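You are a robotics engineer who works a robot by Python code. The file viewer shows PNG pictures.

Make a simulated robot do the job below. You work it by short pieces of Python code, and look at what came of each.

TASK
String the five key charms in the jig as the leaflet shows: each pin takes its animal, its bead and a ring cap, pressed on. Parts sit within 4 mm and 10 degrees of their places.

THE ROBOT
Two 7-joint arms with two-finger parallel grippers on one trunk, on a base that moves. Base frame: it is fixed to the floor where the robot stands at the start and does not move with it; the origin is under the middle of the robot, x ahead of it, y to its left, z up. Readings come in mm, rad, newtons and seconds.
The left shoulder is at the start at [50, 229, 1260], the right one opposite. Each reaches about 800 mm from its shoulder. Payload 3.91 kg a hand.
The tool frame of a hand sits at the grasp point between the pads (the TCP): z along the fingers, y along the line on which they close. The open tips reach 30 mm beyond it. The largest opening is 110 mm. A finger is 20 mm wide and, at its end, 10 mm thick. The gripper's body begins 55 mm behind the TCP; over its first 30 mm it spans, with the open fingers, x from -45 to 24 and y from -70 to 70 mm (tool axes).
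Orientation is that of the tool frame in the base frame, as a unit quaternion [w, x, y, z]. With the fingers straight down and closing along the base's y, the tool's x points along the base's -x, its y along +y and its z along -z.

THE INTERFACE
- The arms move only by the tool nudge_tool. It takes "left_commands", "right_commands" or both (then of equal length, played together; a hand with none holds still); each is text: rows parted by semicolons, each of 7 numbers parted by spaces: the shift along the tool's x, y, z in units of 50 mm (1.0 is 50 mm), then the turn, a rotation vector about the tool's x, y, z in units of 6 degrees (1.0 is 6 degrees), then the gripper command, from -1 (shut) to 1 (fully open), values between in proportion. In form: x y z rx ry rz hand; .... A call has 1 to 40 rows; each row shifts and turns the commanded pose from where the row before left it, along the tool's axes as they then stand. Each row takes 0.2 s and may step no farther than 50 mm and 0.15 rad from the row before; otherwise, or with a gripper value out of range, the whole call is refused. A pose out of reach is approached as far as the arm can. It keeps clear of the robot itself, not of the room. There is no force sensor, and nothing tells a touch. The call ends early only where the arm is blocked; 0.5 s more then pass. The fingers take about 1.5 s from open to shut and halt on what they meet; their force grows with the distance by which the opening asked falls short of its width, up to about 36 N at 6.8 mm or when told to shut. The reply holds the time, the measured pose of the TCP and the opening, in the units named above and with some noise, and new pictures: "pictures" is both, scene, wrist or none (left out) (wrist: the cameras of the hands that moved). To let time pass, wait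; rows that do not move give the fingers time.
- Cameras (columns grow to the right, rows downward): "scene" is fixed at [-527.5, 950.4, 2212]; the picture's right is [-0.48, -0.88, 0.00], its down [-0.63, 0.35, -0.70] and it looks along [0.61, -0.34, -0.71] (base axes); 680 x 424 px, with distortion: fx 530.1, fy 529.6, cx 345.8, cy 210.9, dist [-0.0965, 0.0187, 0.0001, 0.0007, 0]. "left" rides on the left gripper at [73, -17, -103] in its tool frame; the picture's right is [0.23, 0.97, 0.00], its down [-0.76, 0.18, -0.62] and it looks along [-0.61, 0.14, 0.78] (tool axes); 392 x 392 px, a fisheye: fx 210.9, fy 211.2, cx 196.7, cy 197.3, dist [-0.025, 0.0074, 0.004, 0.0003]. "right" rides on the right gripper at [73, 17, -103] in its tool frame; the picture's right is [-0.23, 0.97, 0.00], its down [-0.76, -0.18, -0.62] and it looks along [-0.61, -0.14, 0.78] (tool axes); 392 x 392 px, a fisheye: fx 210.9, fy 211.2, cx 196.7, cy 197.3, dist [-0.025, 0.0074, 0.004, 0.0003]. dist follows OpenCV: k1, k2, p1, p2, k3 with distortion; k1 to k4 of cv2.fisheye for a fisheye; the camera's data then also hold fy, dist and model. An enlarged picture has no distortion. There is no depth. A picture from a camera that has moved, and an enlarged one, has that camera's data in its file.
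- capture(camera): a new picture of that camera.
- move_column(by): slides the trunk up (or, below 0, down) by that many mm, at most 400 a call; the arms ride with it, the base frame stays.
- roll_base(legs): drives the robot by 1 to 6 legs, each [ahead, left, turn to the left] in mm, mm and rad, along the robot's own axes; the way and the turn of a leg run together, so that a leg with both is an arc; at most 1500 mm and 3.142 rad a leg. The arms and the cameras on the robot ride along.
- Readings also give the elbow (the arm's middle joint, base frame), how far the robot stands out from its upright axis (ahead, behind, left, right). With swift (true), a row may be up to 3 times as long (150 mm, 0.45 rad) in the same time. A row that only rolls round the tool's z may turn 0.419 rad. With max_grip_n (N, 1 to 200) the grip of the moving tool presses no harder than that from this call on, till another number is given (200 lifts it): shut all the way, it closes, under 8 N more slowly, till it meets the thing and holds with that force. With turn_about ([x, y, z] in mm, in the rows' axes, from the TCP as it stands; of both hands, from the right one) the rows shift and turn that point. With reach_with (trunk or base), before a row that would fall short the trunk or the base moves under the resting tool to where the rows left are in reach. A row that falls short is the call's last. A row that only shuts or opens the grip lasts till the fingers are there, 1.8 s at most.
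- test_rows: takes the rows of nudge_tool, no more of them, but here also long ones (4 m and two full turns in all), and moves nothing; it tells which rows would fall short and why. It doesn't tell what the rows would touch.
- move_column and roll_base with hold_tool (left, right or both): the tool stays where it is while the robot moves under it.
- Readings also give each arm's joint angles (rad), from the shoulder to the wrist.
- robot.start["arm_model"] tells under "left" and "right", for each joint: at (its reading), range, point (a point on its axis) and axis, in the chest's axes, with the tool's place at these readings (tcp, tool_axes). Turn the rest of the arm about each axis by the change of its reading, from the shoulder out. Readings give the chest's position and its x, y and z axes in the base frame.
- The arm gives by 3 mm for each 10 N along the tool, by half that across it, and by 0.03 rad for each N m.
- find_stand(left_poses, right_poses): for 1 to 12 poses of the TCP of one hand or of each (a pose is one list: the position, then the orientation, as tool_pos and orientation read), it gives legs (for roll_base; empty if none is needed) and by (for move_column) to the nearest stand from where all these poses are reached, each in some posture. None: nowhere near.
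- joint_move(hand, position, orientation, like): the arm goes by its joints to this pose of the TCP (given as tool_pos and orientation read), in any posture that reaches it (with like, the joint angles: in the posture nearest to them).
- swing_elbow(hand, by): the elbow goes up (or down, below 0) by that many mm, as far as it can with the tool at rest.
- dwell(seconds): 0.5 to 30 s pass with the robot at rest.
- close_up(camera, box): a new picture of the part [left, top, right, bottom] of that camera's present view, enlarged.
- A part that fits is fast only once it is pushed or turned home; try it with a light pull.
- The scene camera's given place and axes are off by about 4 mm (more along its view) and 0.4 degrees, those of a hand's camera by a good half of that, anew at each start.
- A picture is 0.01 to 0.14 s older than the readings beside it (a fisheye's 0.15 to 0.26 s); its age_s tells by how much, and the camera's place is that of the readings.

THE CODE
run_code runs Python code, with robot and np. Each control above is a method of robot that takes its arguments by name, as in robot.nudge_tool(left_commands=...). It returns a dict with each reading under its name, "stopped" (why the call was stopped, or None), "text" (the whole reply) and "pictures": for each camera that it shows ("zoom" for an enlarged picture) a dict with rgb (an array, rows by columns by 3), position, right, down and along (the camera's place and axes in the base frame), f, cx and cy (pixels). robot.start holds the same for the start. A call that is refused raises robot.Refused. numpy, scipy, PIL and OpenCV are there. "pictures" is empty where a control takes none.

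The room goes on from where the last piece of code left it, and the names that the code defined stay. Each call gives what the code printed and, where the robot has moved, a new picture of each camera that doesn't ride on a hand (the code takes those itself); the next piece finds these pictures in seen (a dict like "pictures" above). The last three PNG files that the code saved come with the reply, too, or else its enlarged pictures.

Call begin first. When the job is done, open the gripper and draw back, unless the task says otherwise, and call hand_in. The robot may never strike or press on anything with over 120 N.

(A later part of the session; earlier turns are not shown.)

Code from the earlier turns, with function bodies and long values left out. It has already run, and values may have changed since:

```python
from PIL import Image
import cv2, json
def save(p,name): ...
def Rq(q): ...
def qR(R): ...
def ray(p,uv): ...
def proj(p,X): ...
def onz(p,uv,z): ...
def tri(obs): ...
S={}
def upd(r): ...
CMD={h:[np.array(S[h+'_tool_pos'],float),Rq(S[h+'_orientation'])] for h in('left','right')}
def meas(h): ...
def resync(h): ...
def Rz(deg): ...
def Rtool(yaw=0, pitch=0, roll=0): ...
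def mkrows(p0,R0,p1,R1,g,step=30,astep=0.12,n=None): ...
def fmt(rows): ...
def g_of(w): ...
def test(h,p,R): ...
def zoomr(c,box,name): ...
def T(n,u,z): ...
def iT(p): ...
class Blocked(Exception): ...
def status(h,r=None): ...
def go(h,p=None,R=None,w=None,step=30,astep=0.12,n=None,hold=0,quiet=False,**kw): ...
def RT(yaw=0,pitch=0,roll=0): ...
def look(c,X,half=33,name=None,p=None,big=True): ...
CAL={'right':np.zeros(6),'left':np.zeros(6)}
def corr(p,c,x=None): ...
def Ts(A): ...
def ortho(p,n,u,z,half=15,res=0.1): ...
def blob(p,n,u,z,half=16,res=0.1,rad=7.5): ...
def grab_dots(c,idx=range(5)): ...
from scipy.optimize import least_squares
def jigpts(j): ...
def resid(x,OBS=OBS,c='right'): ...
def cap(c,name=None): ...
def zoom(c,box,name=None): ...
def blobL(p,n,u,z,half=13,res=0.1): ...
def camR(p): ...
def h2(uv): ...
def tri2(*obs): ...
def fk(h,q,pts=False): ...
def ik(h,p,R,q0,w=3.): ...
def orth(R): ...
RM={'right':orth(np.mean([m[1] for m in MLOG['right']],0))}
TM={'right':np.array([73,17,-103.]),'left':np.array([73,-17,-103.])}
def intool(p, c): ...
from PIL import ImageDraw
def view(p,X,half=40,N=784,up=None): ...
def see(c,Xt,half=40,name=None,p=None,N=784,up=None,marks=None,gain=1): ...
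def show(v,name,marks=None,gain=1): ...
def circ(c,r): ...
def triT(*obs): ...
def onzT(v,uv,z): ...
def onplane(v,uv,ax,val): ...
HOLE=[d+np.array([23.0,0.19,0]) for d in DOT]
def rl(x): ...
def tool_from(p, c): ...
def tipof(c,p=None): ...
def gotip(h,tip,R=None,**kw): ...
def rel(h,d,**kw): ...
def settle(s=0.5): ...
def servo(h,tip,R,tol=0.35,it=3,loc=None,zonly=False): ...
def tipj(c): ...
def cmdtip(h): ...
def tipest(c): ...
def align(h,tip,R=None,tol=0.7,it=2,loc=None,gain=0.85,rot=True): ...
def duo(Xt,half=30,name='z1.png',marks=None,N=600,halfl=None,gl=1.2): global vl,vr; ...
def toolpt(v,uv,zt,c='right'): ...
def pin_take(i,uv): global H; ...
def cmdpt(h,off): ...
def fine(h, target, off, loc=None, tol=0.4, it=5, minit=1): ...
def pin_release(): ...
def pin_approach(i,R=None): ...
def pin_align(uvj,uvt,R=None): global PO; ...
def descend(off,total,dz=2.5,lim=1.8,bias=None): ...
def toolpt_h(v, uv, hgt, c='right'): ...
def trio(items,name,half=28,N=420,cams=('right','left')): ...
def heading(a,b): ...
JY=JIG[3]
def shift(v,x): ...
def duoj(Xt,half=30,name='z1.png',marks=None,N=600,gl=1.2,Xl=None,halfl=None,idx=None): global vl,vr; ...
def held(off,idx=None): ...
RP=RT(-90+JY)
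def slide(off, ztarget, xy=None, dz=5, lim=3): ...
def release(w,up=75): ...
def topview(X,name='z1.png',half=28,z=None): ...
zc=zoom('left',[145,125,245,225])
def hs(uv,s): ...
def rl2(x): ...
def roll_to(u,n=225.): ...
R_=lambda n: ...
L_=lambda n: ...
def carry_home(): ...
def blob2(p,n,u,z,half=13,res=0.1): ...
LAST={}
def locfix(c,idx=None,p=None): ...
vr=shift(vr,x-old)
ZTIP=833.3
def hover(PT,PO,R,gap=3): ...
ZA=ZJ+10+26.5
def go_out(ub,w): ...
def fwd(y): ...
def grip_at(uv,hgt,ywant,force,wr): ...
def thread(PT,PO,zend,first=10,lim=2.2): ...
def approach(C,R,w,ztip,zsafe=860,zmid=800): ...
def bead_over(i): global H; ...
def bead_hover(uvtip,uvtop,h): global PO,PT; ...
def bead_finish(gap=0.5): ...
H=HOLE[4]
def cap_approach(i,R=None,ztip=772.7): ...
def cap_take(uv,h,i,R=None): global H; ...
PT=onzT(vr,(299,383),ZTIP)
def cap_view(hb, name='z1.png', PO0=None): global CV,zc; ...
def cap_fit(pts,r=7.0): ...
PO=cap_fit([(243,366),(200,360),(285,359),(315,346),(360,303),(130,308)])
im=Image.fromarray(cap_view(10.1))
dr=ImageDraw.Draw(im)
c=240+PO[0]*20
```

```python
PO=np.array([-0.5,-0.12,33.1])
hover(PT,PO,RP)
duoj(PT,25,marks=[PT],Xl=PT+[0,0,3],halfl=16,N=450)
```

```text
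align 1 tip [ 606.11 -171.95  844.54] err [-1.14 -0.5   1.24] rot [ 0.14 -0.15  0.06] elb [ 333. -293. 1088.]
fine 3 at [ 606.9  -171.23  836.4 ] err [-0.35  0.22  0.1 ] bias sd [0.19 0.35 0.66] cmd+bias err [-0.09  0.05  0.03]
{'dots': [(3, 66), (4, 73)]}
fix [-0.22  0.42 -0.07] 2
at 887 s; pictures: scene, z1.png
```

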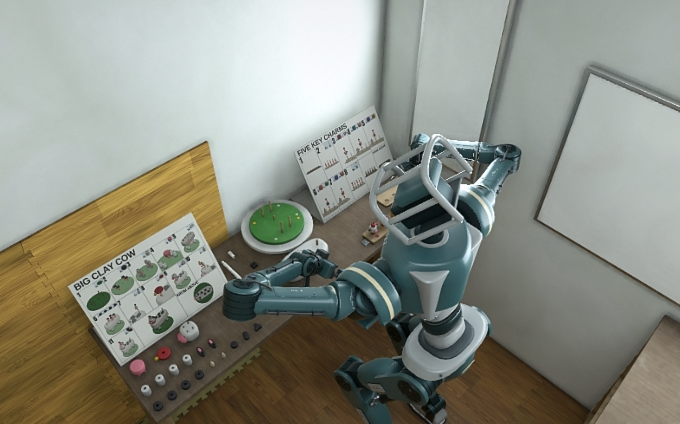

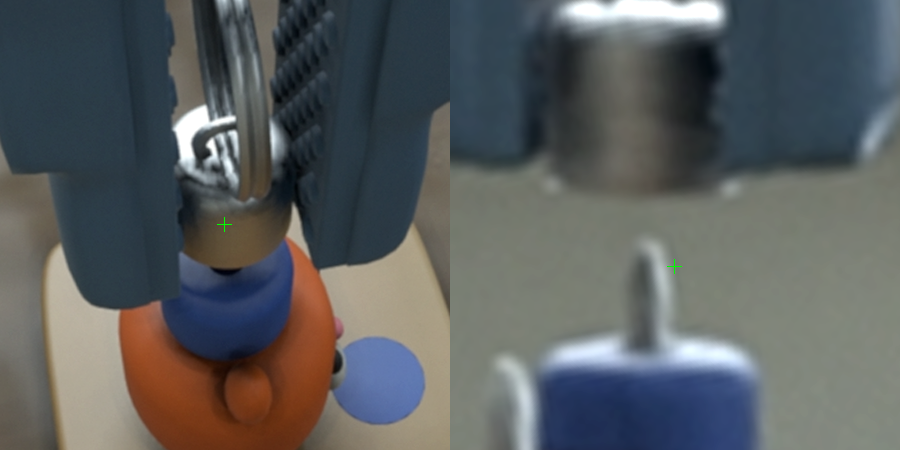

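```python
ZB=ZA+13
def press(PT,PO,zcmd_end,lagmax,b0=None,dz=1.5):
    global B0
    loc=held(PO)
    if b0 is None: b0=np.array(PT)+[0,0,3]-cmdpt('right',PO)
    B0=b0
    while True:
        zc_=cmdpt('right',PO)[2]+b0[2]
        if zc_<zcmd_end+0.05: break
        rel('right',(0,0,-min(dz,zc_-zcmd_end)),step=1.0,quiet=True); settle(); t,R=loc('right'); lag=t-cmdpt('right',PO)-b0
        print('  z %.1f'%t[2],'lag',lag)
        if lag[2]>lagmax: break
    return t,lag
t,lag=press(PT,PO,ZB-1,2.5)
duoj(PT-[0,0,3],25,marks=[PT],Xl=PT-[0,0,3],halfl=16,N=450)
```

```text
z 835.8 lag [-0.25  0.16  0.96]
  z 834.3 lag [-0.19  0.27  1.05]
  z 832.7 lag [ 0.53 -0.65  0.88]
  z 830.4 lag [-0.67 -0.79  0.07]
  z 828.0 lag [-0.83 -0.86 -0.79]
  z 827.9 lag [-0.56 -0.72  0.62]
  z 825.0 lag [-0.55 -0.24 -0.78]
  z 825.1 lag [-0.59 -0.21 -0.13]
fix [ 0.6   0.84 -0.06] 2
at 896 s; pictures: scene, z1.png
```

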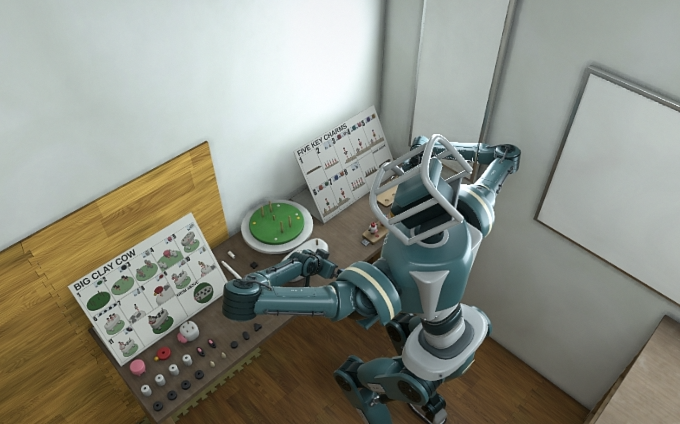

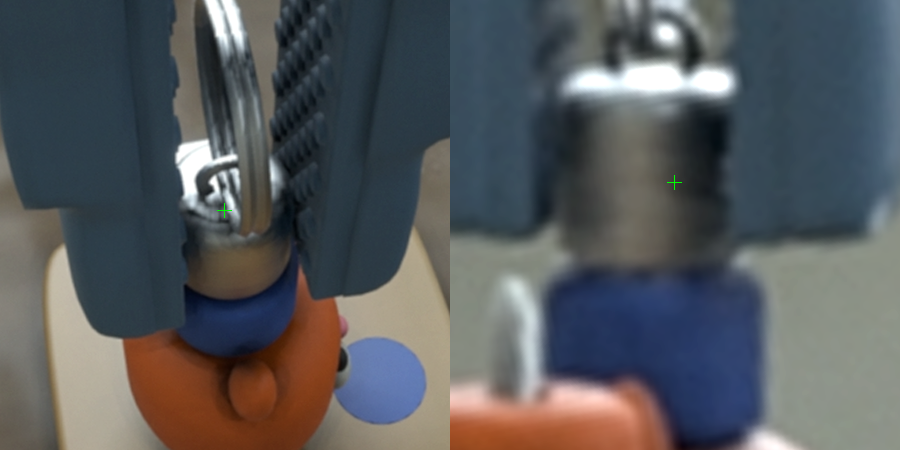

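```python
t,lag=press(PT,PO,ZB-9,6.0,b0=B0)
duoj(PT-[0,0,3],25,'z1.png',marks=[PT],Xl=PT-[0,0,20],halfl=36,N=450)
z_seat=t[2]
rel('right',(0,0,lag[2]),step=1.5,quiet=True); settle(); print('relaxed',held(PO)('right')[0])
rel('right',(0,0,4),step=1,quiet=True); settle(); print('pulled',held(PO)('right')[0])
duoj(PT-[0,0,3],25,'z2.png',marks=[PT],Xl=PT-[0,0,20],halfl=36,N=450)
```

```text
z 824.6 lag [-0.46 -0.31  0.9 ]
  z 824.6 lag [-0.38 -0.28  2.38]
  z 824.5 lag [-0.12 -0.21  3.78]
  z 824.9 lag [0.42 0.18 5.66]
  z 824.3 lag [ 0.06 -0.15  6.57]
fix [-0.13 -0.33  0.24] 2
relaxed [ 607.35 -171.63  825.35]
pulled [ 607.39 -172.53  827.67]
fix [-0.15  0.59 -0.05] 2
at 904 s; pictures: scene, z1.png, z2.png
```

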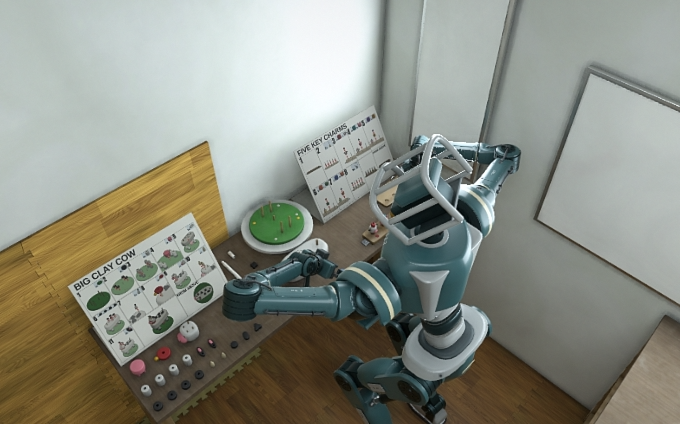

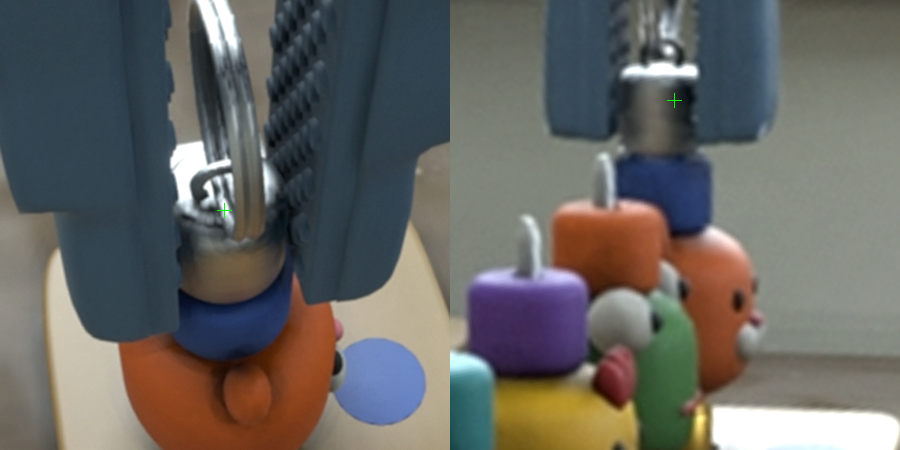

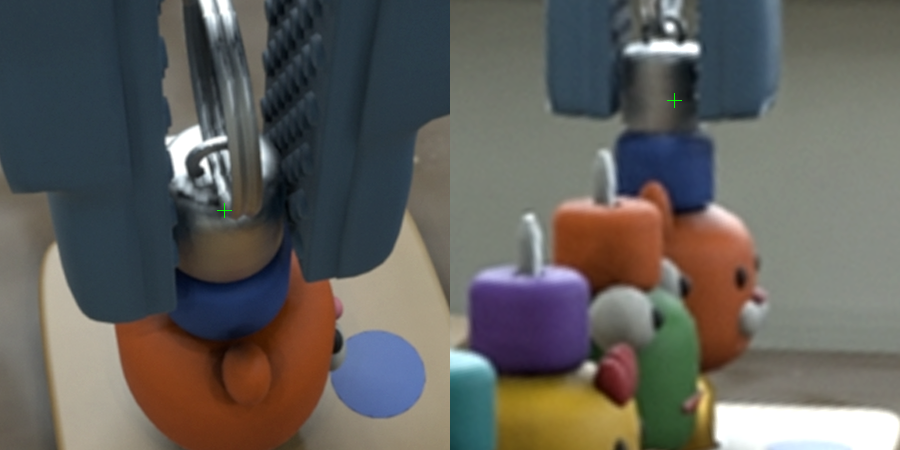

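```python
def cap_leave():
    rel('right',(0,0,-4.7),step=1,quiet=True); settle(); print('reseated',held(PO)('right')[0])
    go('right',w=28,quiet=True); settle()
    rel('right',(0,0,45),step=6,quiet=True); rel('right',(0,0,25),step=12,quiet=True); settle()
    duoj(H+[0,0,50],45,'z2.png',N=450,halfl=55)
cap_leave()
cap_approach(2)
```

```text
reseated [ 607.42 -171.44  825.05]
fix [ 0.37  0.77 -0.79] 3
align 1 tip [ 736.75 -197.19  819.89] err [-0.95 -0.79 -0.11] rot [ 0.08 -0.23  0.01] elb [ 441. -253. 1073.]
align 1 tip [ 737.69 -196.65  789.95] err [-0.01 -0.25 -0.05] rot [-0.25  0.1   0.05] elb [ 449. -251. 1066.]
fine 2 at [ 737.04 -195.65  773.75] err [-0.66  0.75  1.05] bias sd [0.37 0.49 0.67] cmd+bias err [-0.22  0.25  0.35]
at 923 s; pictures: scene, z2.png, z1.png
```

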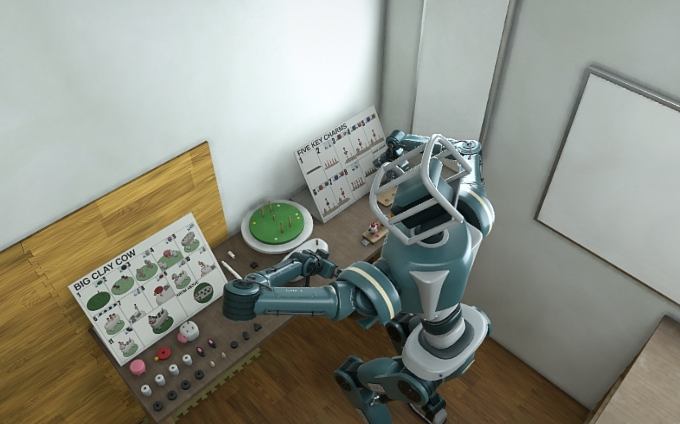

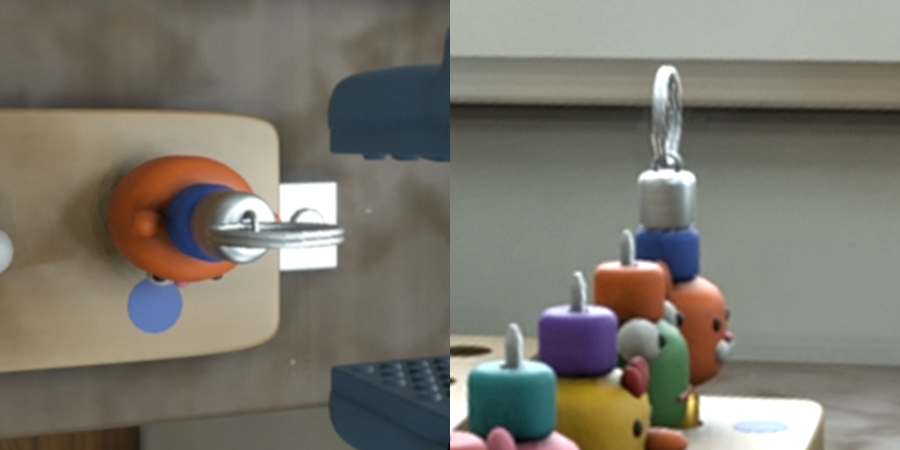

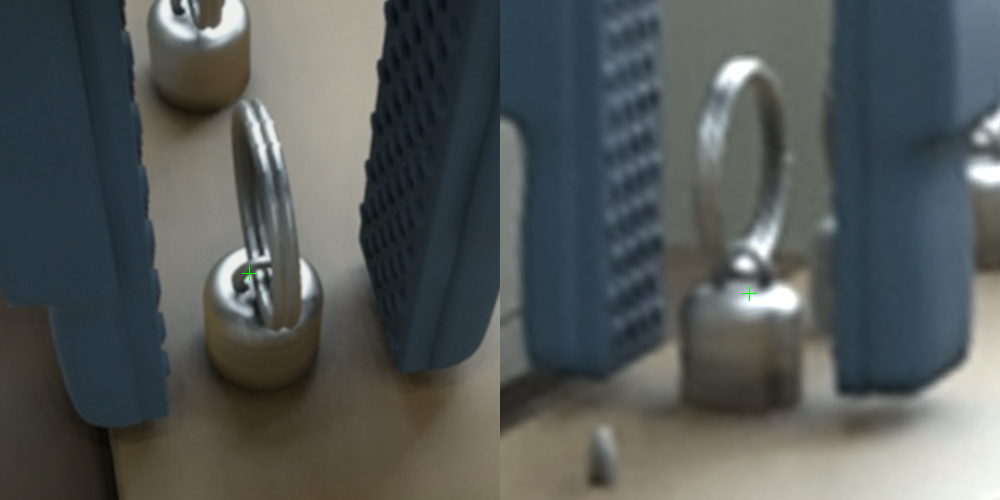

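```python
rel('right',(0,0,-0.7),quiet=True)
cap_take((263,288),9.5,3)
im=Image.fromarray(cap_view(-3.4)); dr=ImageDraw.Draw(im); dr.ellipse([100,100,380,380],outline=(0,255,0)); im.save('z2.png')
```

```text
in tool [ 0.99  0.88 20.49]
w 13.3
w 12.5
fix [-0.4  -0.25 -0.01] 2
{'dots': [(2, 44), (3, 72)]}
at 935 s; pictures: scene, z1.png, z2.png
```

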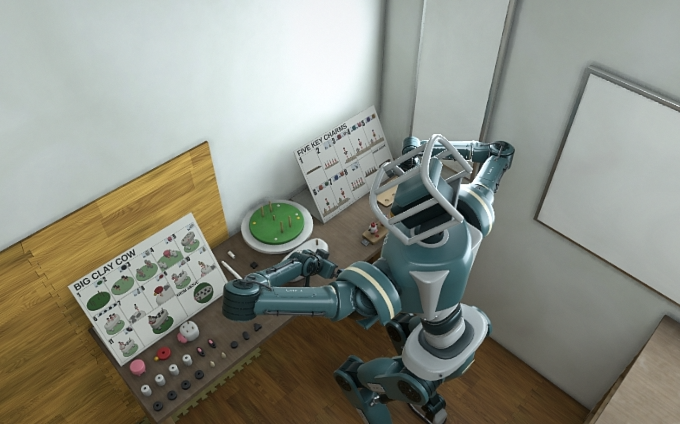

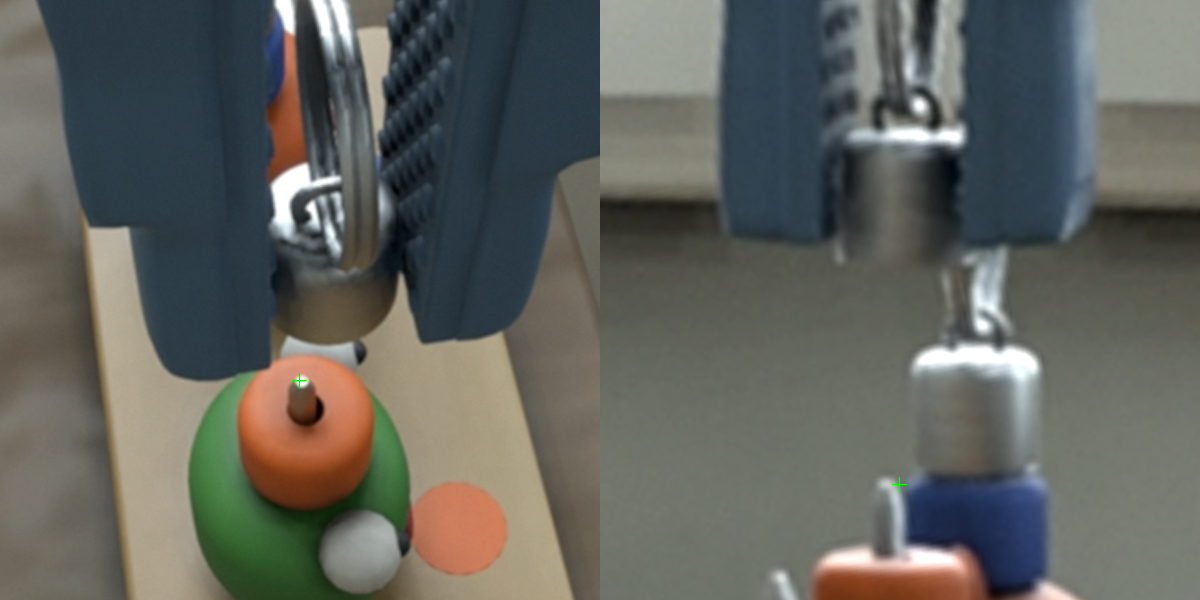

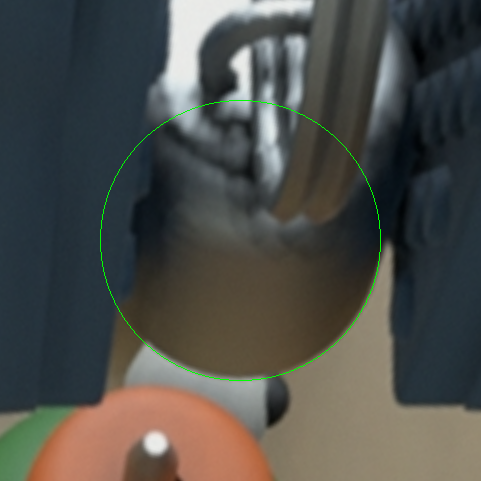

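```python
def cap_hover(uvtip,pts,hb,R=None):
    global PT,PO
    R=RP if R is None else R
    PT=onzT(vr,uvtip,ZTIP); q=cap_fit(pts)
    cam=TM['right']+RM['right']@CAL['right'][:3]; up=CV['tR'].T@[0,0,1.]
    d=cam-q; PO=q+d*(hb-CV['hb'])/(d@up)+np.array([0.2,0,0]); print('tip',PT,H,'PO',PO)
    hover(PT,PO,R)
    duoj(PT,25,marks=[PT],Xl=PT+[0,0,3],halfl=16,N=450)
cap_hover((302,381),[(241,377),(148,343),(190,368),(290,368),(350,322),(372,285)],-2.6)
```

```text
res [-0.    0.01  0.    0.01 -0.04  0.03]
tip [ 606.38 -113.8   833.3 ] [ 606.64 -113.89  776.73] PO [ 0.49  0.09 32.6 ]
align 1 tip [ 606.25 -114.91  843.84] err [-0.12 -1.11  0.54] rot [ 0.1  -0.25  0.04] elb [ 362. -288. 1085.]
fine 4 at [ 606.13 -113.44  836.67] err [-0.25  0.36  0.37] bias sd [0.52 0.2  0.7 ] cmd+bias err [-0.05  0.07  0.07]
{'dots': [(2, 44), (3, 72)]}
fix [-0.03  0.12  0.1 ] 2
at 942 s; pictures: scene, z1.png
```

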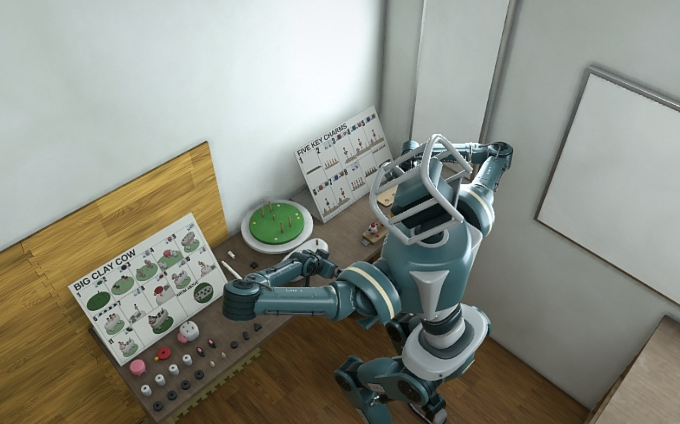

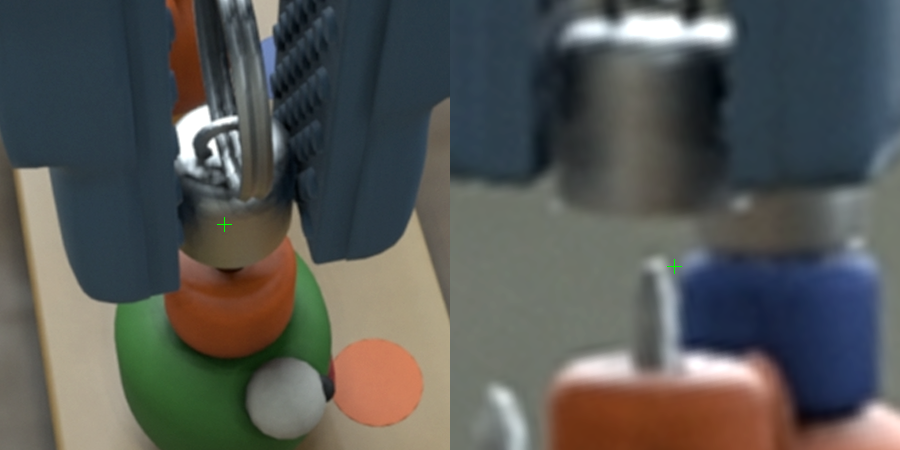

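```python
def cap_press(dn=-0.2):
    global PT
    if dn: rel('right',(dn,0,0),quiet=True); PT=PT+[dn,0,0]
    t,lag=press(PT,PO,ZB-1,2.6)
    if t[2]>ZB+1.2:
        duoj(PT,25,marks=[PT],Xl=PT-[0,0,3],halfl=16,N=450); raise Blocked('cap resists high')
    t,lag=press(PT,PO,ZB-9,6.0,b0=B0,dz=2)
    a=see('left',PT-[0,0,18],36,N=450)
    rel('right',(0,0,lag[2]),step=1.5,quiet=True); settle(); print('relaxed',held(PO)('right')[0])
    rel('right',(0,0,4),step=1,quiet=True); settle(); print('pulled',held(PO)('right')[0])
    b=see('left',PT-[0,0,18],36,N=450)
    im=Image.new('RGB',(900,450)); im.paste(show(a,None,None,1.2),(0,0)); im.paste(show(b,None,None,1.2),(450,0)); im.save('z1.png')
cap_press()
```

```text
z 834.8 lag [ 0.17  0.52 -0.03]
  z 832.2 lag [ 0.02  0.51 -1.09]
  z 831.4 lag [-0.02 -0.58 -0.36]
  z 829.5 lag [-0.22  0.84 -0.84]
  z 827.9 lag [-0.84 -0.   -0.86]
  z 826.9 lag [-0.85  0.03 -0.44]
  z 825.9 lag [-0.26  0.26  0.15]
  z 825.9 lag [-0.22  0.2   0.67]
  z 825.8 lag [0.31 0.94 2.62]
  z 825.8 lag [0.49 1.   4.52]
  z 825.3 lag [0.48 1.22 6.08]
relaxed [ 606.11 -112.91  825.83]
pulled [ 605.62 -113.47  828.15]
at 959 s; pictures: scene, z1.png
```

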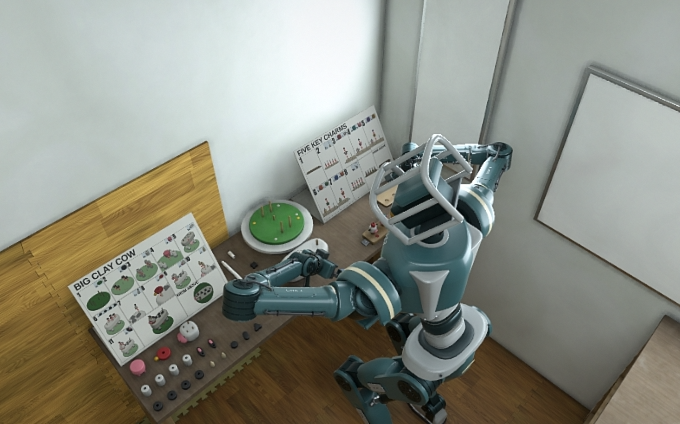

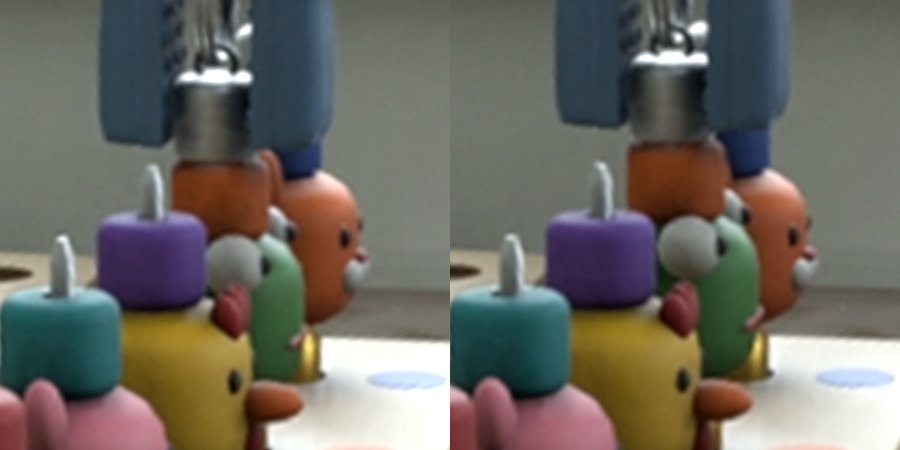

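```python
cap_leave()
cap_approach(3)
```

```text
reseated [ 605.72 -113.52  825.12]
fix [ 0.65  1.21 -1.52] 4
align 1 tip [ 738.7  -240.43  819.67] err [ 0.45  0.17 -0.33] rot [ 0.17  0.04 -0.06] elb [ 442. -251. 1074.]
align 1 tip [ 738.33 -240.49  789.45] err [ 0.08  0.11 -0.55] rot [-0.26 -0.31 -0.02] elb [ 444. -250. 1062.]
fine 0 at [ 738.24 -240.66  771.93] err [-0.01 -0.06 -0.77] bias sd [0. 0. 0.] cmd+bias err [-0.01 -0.06 -0.77]
at 976 s; pictures: scene, z2.png, z1.png
```

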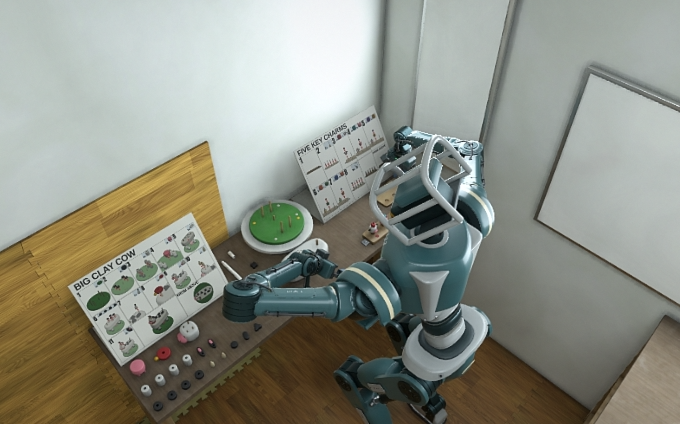

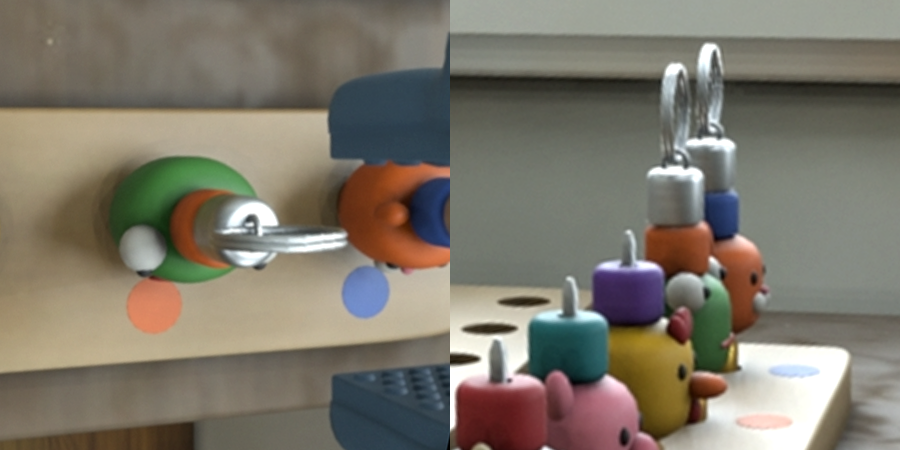

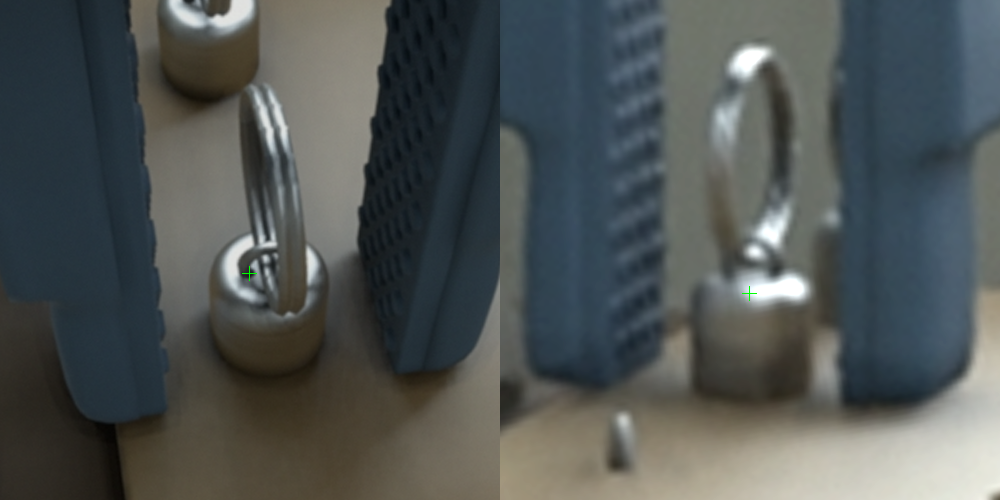

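```python
rel('right',(0,0,0.7),quiet=True)
cap_take((269,275),11,2)
im=Image.fromarray(cap_view(-3.0)); dr=ImageDraw.Draw(im); dr.ellipse([100,100,380,380],outline=(0,255,0)); im.save('z2.png')
```

```text
in tool [ 0.4  -0.12 19.  ]
w 13.2
w 12.9
fix [ 0.61 -0.11  0.73] 3
{'dots': [(1, 59), (2, 62), (4, 70)]}
at 987 s; pictures: scene, z1.png, z2.png
```

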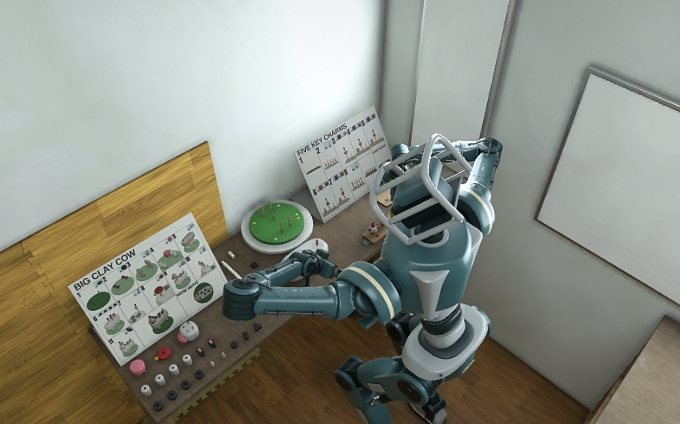

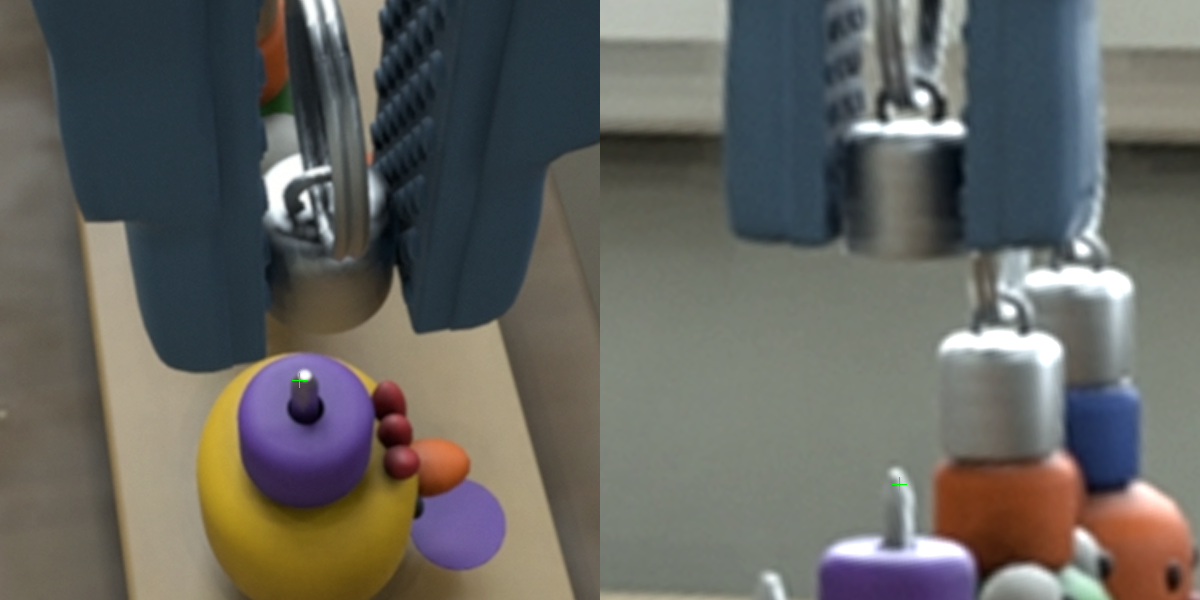

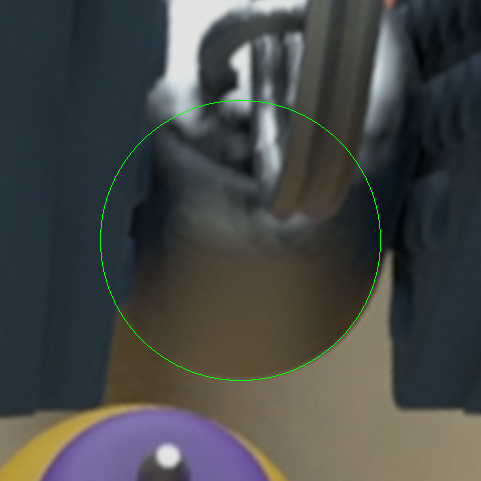

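```python
cap_hover((305,376),[(243,376),(195,368),(292,367),(352,324),(376,280)],-1.8)
```

```text
res [-0.01  0.01 -0.01  0.    0.01]
tip [605.47 -56.37 833.3 ] [606.16 -55.99 776.73] PO [ 0.67 -0.01 31.8 ]
align 1 tip [604.71 -56.42 843.62] err [-0.76 -0.05  0.32] rot [-0.16 -0.11  0.04] elb [ 397. -276. 1083.]
fine 4 at [605.22 -56.91 836.73] err [-0.25 -0.54  0.43] bias sd [0.23 0.38 0.45] cmd+bias err [-0.05 -0.11  0.09]
{'dots': [(1, 58), (2, 63), (4, 71)]}
fix [-0.41 -0.48 -0.72] 3
at 995 s; pictures: scene, z1.png
```

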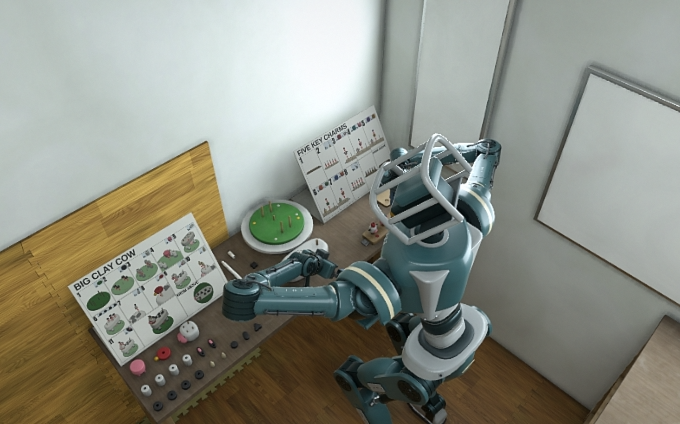

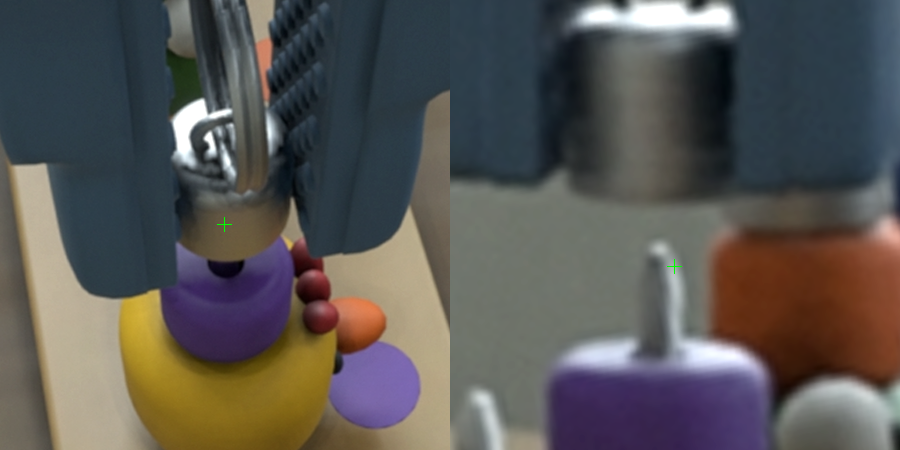

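```python
cap_press(0)
```

```text
z 835.6 lag [0.38 0.11 0.79]
  z 834.3 lag [0.49 0.04 0.95]
  z 832.1 lag [0.62 0.17 0.25]
  z 829.3 lag [-0.14  0.72 -0.98]
  z 827.6 lag [ 0.36  0.46 -1.22]
  z 826.2 lag [ 0.36  0.37 -1.11]
  z 825.9 lag [0.23 0.63 0.13]
  z 825.6 lag [-0.06  0.92  0.37]
  z 825.4 lag [-0.13  1.33  2.2 ]
  z 825.4 lag [-0.19  1.01  4.18]
  z 825.3 lag [0.08 0.91 6.07]
relaxed [606.29 -56.07 825.54]
pulled [606.07 -56.06 828.69]
at 1011 s; pictures: scene, z1.png
```

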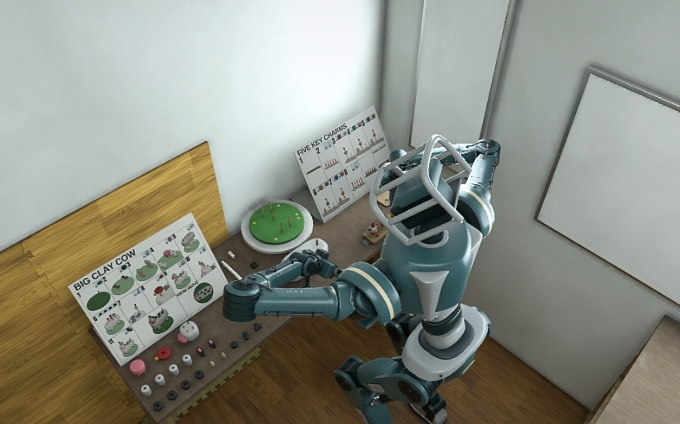

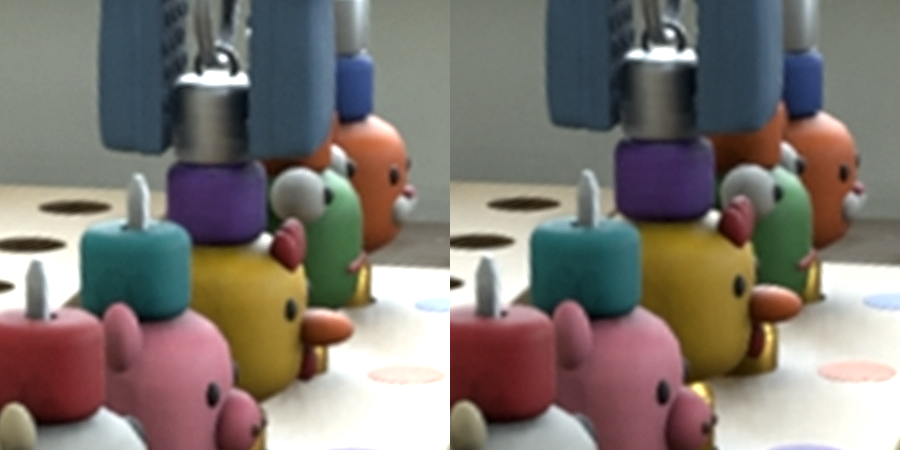

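```python
cap_leave()
R8=RT(-90+JY,8)
cap_approach(4,R8,773.8)
```

```text
reseated [605.48 -56.88 825.51]
fix [-0.62 -0.35 -0.1 ] 5
align 1 tip [ 739.05 -286.5   819.98] err [ 0.25 -1.7  -0.02] rot [ 0.   -0.07  0.09] elb [ 441. -251. 1068.]
align 1 tip [ 739.67 -284.34  789.36] err [ 0.87  0.46 -0.64] rot [-0.49  0.04  0.07] elb [ 443. -247. 1062.]
fine 0 at [ 738.83 -284.2   773.82] err [0.03 0.6  0.02] bias sd [0. 0. 0.] cmd+bias err [0.03 0.6  0.02]
at 1029 s; pictures: scene, z2.png, z1.png
```

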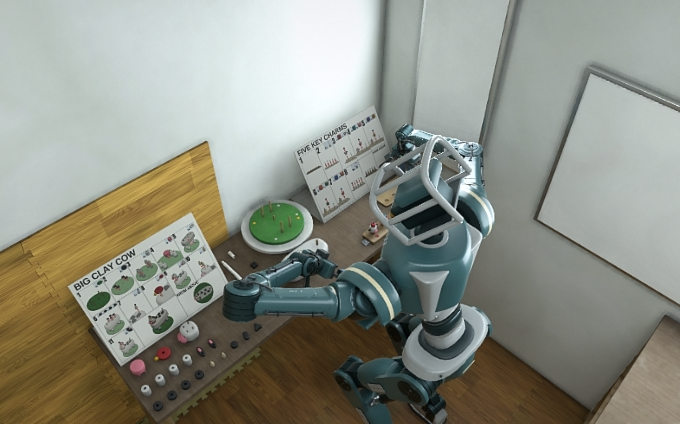

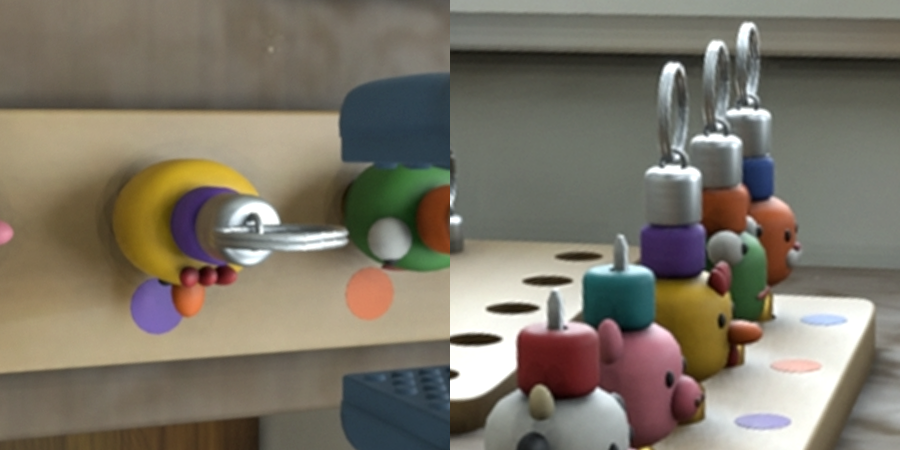

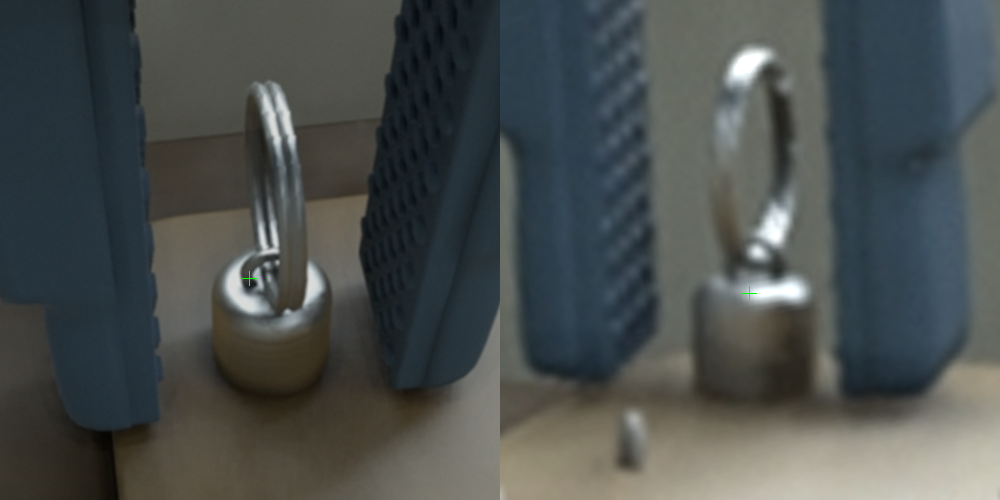

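```python
cap_take((272,283),9.8,1,R8)
im=Image.fromarray(cap_view(-3.3)); dr=ImageDraw.Draw(im); dr.ellipse([100,100,380,380],outline=(0,255,0)); im.save('z2.png')
```

```text
in tool [-0.47 -0.74 20.16]
w 13.2
w 12.5
fix [ 0.24 -0.24 -0.22] 3
{'dots': [(0, 51), (1, 73), (4, 39)]}
at 1042 s; pictures: scene, z1.png, z2.png
```

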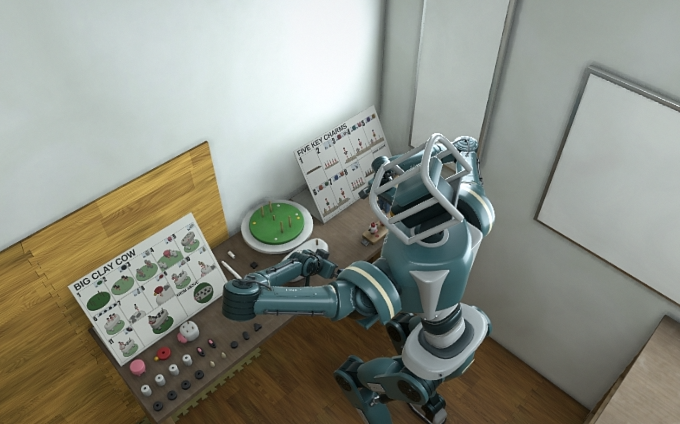

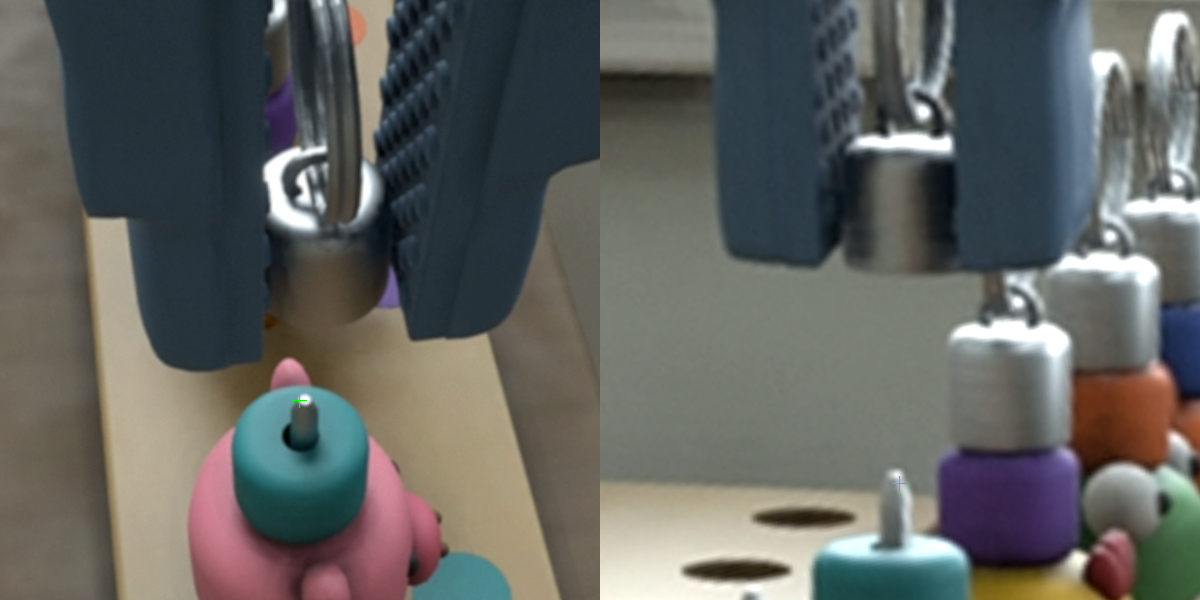

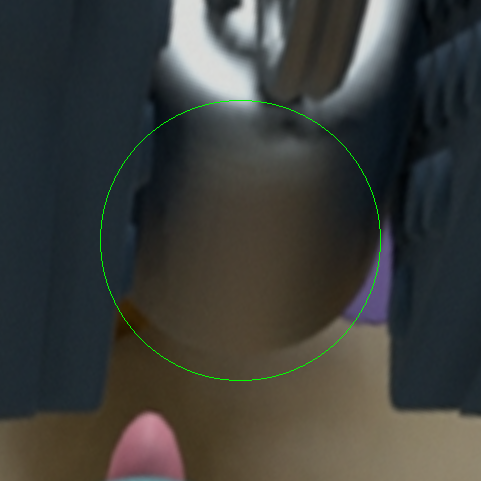

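```python
cap_hover((305,400),[(345,315),(300,344),(243,357),(152,326),(131,303),(373,265)],-2.4,R8)
```

```text
res [ 0.09 -0.05 -0.03  0.04 -0.01 -0.03]
tip [605.07   1.93 833.3 ] [605.67   1.91 776.73] PO [ 0.1   0.02 32.44]
align 1 tip [604.8    2.   843.14] err [-0.26  0.07 -0.16] rot [-0.01 -0.08  0.16] elb [ 466. -234. 1068.]
fine 2 at [604.83   1.95 835.81] err [-0.23  0.01 -0.49] bias sd [0.15 0.02 0.31] cmd+bias err [-0.08  0.   -0.16]
{'dots': [(0, 55), (1, 72), (3, 54)]}
fix [-1.21 -0.38 -0.13] 3
at 1047 s; pictures: scene, z1.png
```

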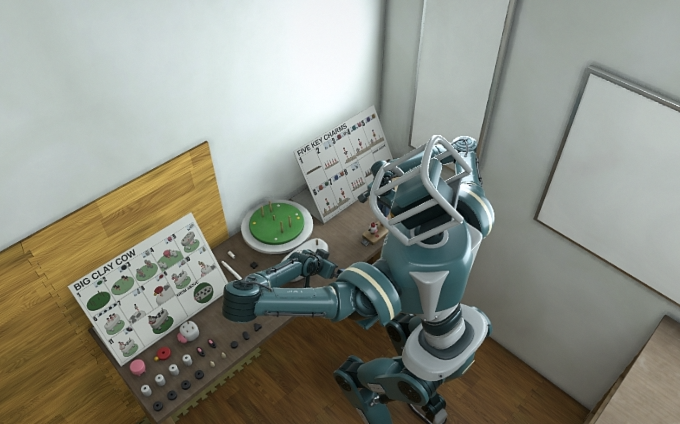

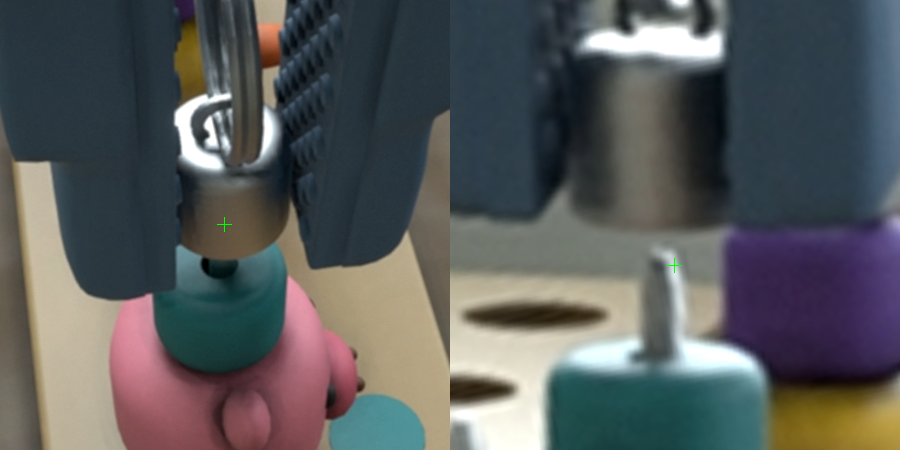

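```python
cap_press(0)
```

```text
z 834.2 lag [ 0.54 -0.72 -0.65]
  z 833.0 lag [ 1.23 -1.43 -0.33]
  z 832.2 lag [ 0.52 -0.62  0.42]
  z 830.7 lag [ 0.39 -1.69  0.36]
  z 829.8 lag [ 1.04 -0.89  1.03]
  z 828.2 lag [ 1.13 -0.86  0.94]
  z 826.5 lag [ 0.23 -0.16  0.74]
  z 826.6 lag [ 0.31 -0.15  1.41]
  z 825.9 lag [ 0.51 -0.99  2.65]
  z 825.4 lag [ 0.36 -1.07  4.21]
  z 825.4 lag [ 0.37 -1.07  6.13]
relaxed [605.42   0.34 826.47]
pulled [605.09   0.69 829.92]
at 1063 s; pictures: scene, z1.png
```

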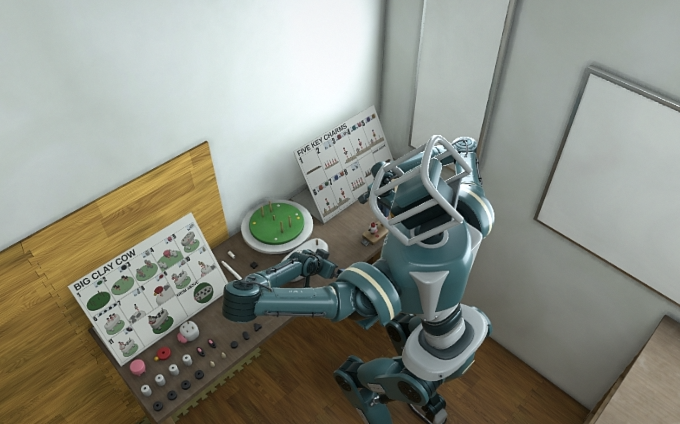

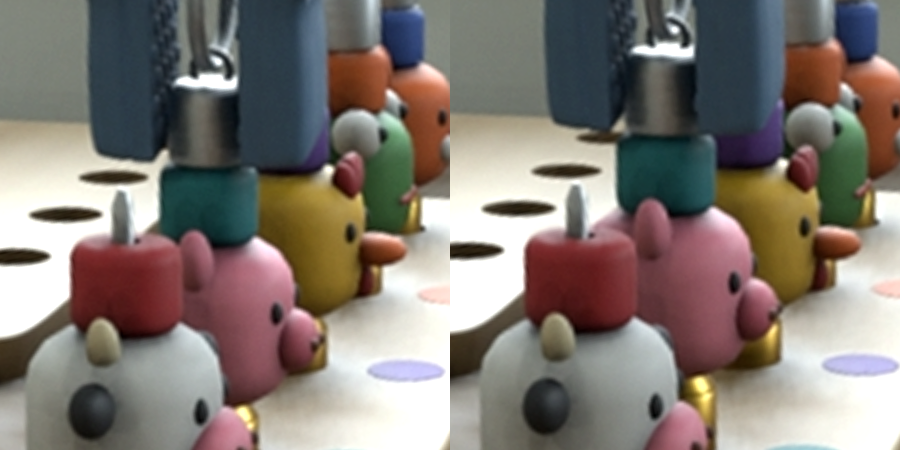

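```python
rel('right',(0,0.8,-0.8),quiet=True)
cap_leave()
cap_approach(0,RP,778.0)
```

```text
reseated [605.2    2.28 826.  ]
fix [-0.59 -0.96  0.33] 5
align 1 tip [ 746.11 -108.12  818.9 ] err [ 0.11 -0.62 -1.1 ] rot [ 0.03 -0.03  0.02] elb [ 472. -228. 1065.]
align 1 tip [ 745.84 -106.94  790.44] err [-0.16  0.56  0.44] rot [-0.02  0.03  0.06] elb [ 472. -226. 1056.]
fine 2 at [ 747.19 -106.55  778.  ] err [ 1.19  0.95 -0.  ] bias sd [0.77 0.46 0.26] cmd+bias err [ 0.4   0.32 -0.  ]
at 1082 s; pictures: scene, z2.png, z1.png
```

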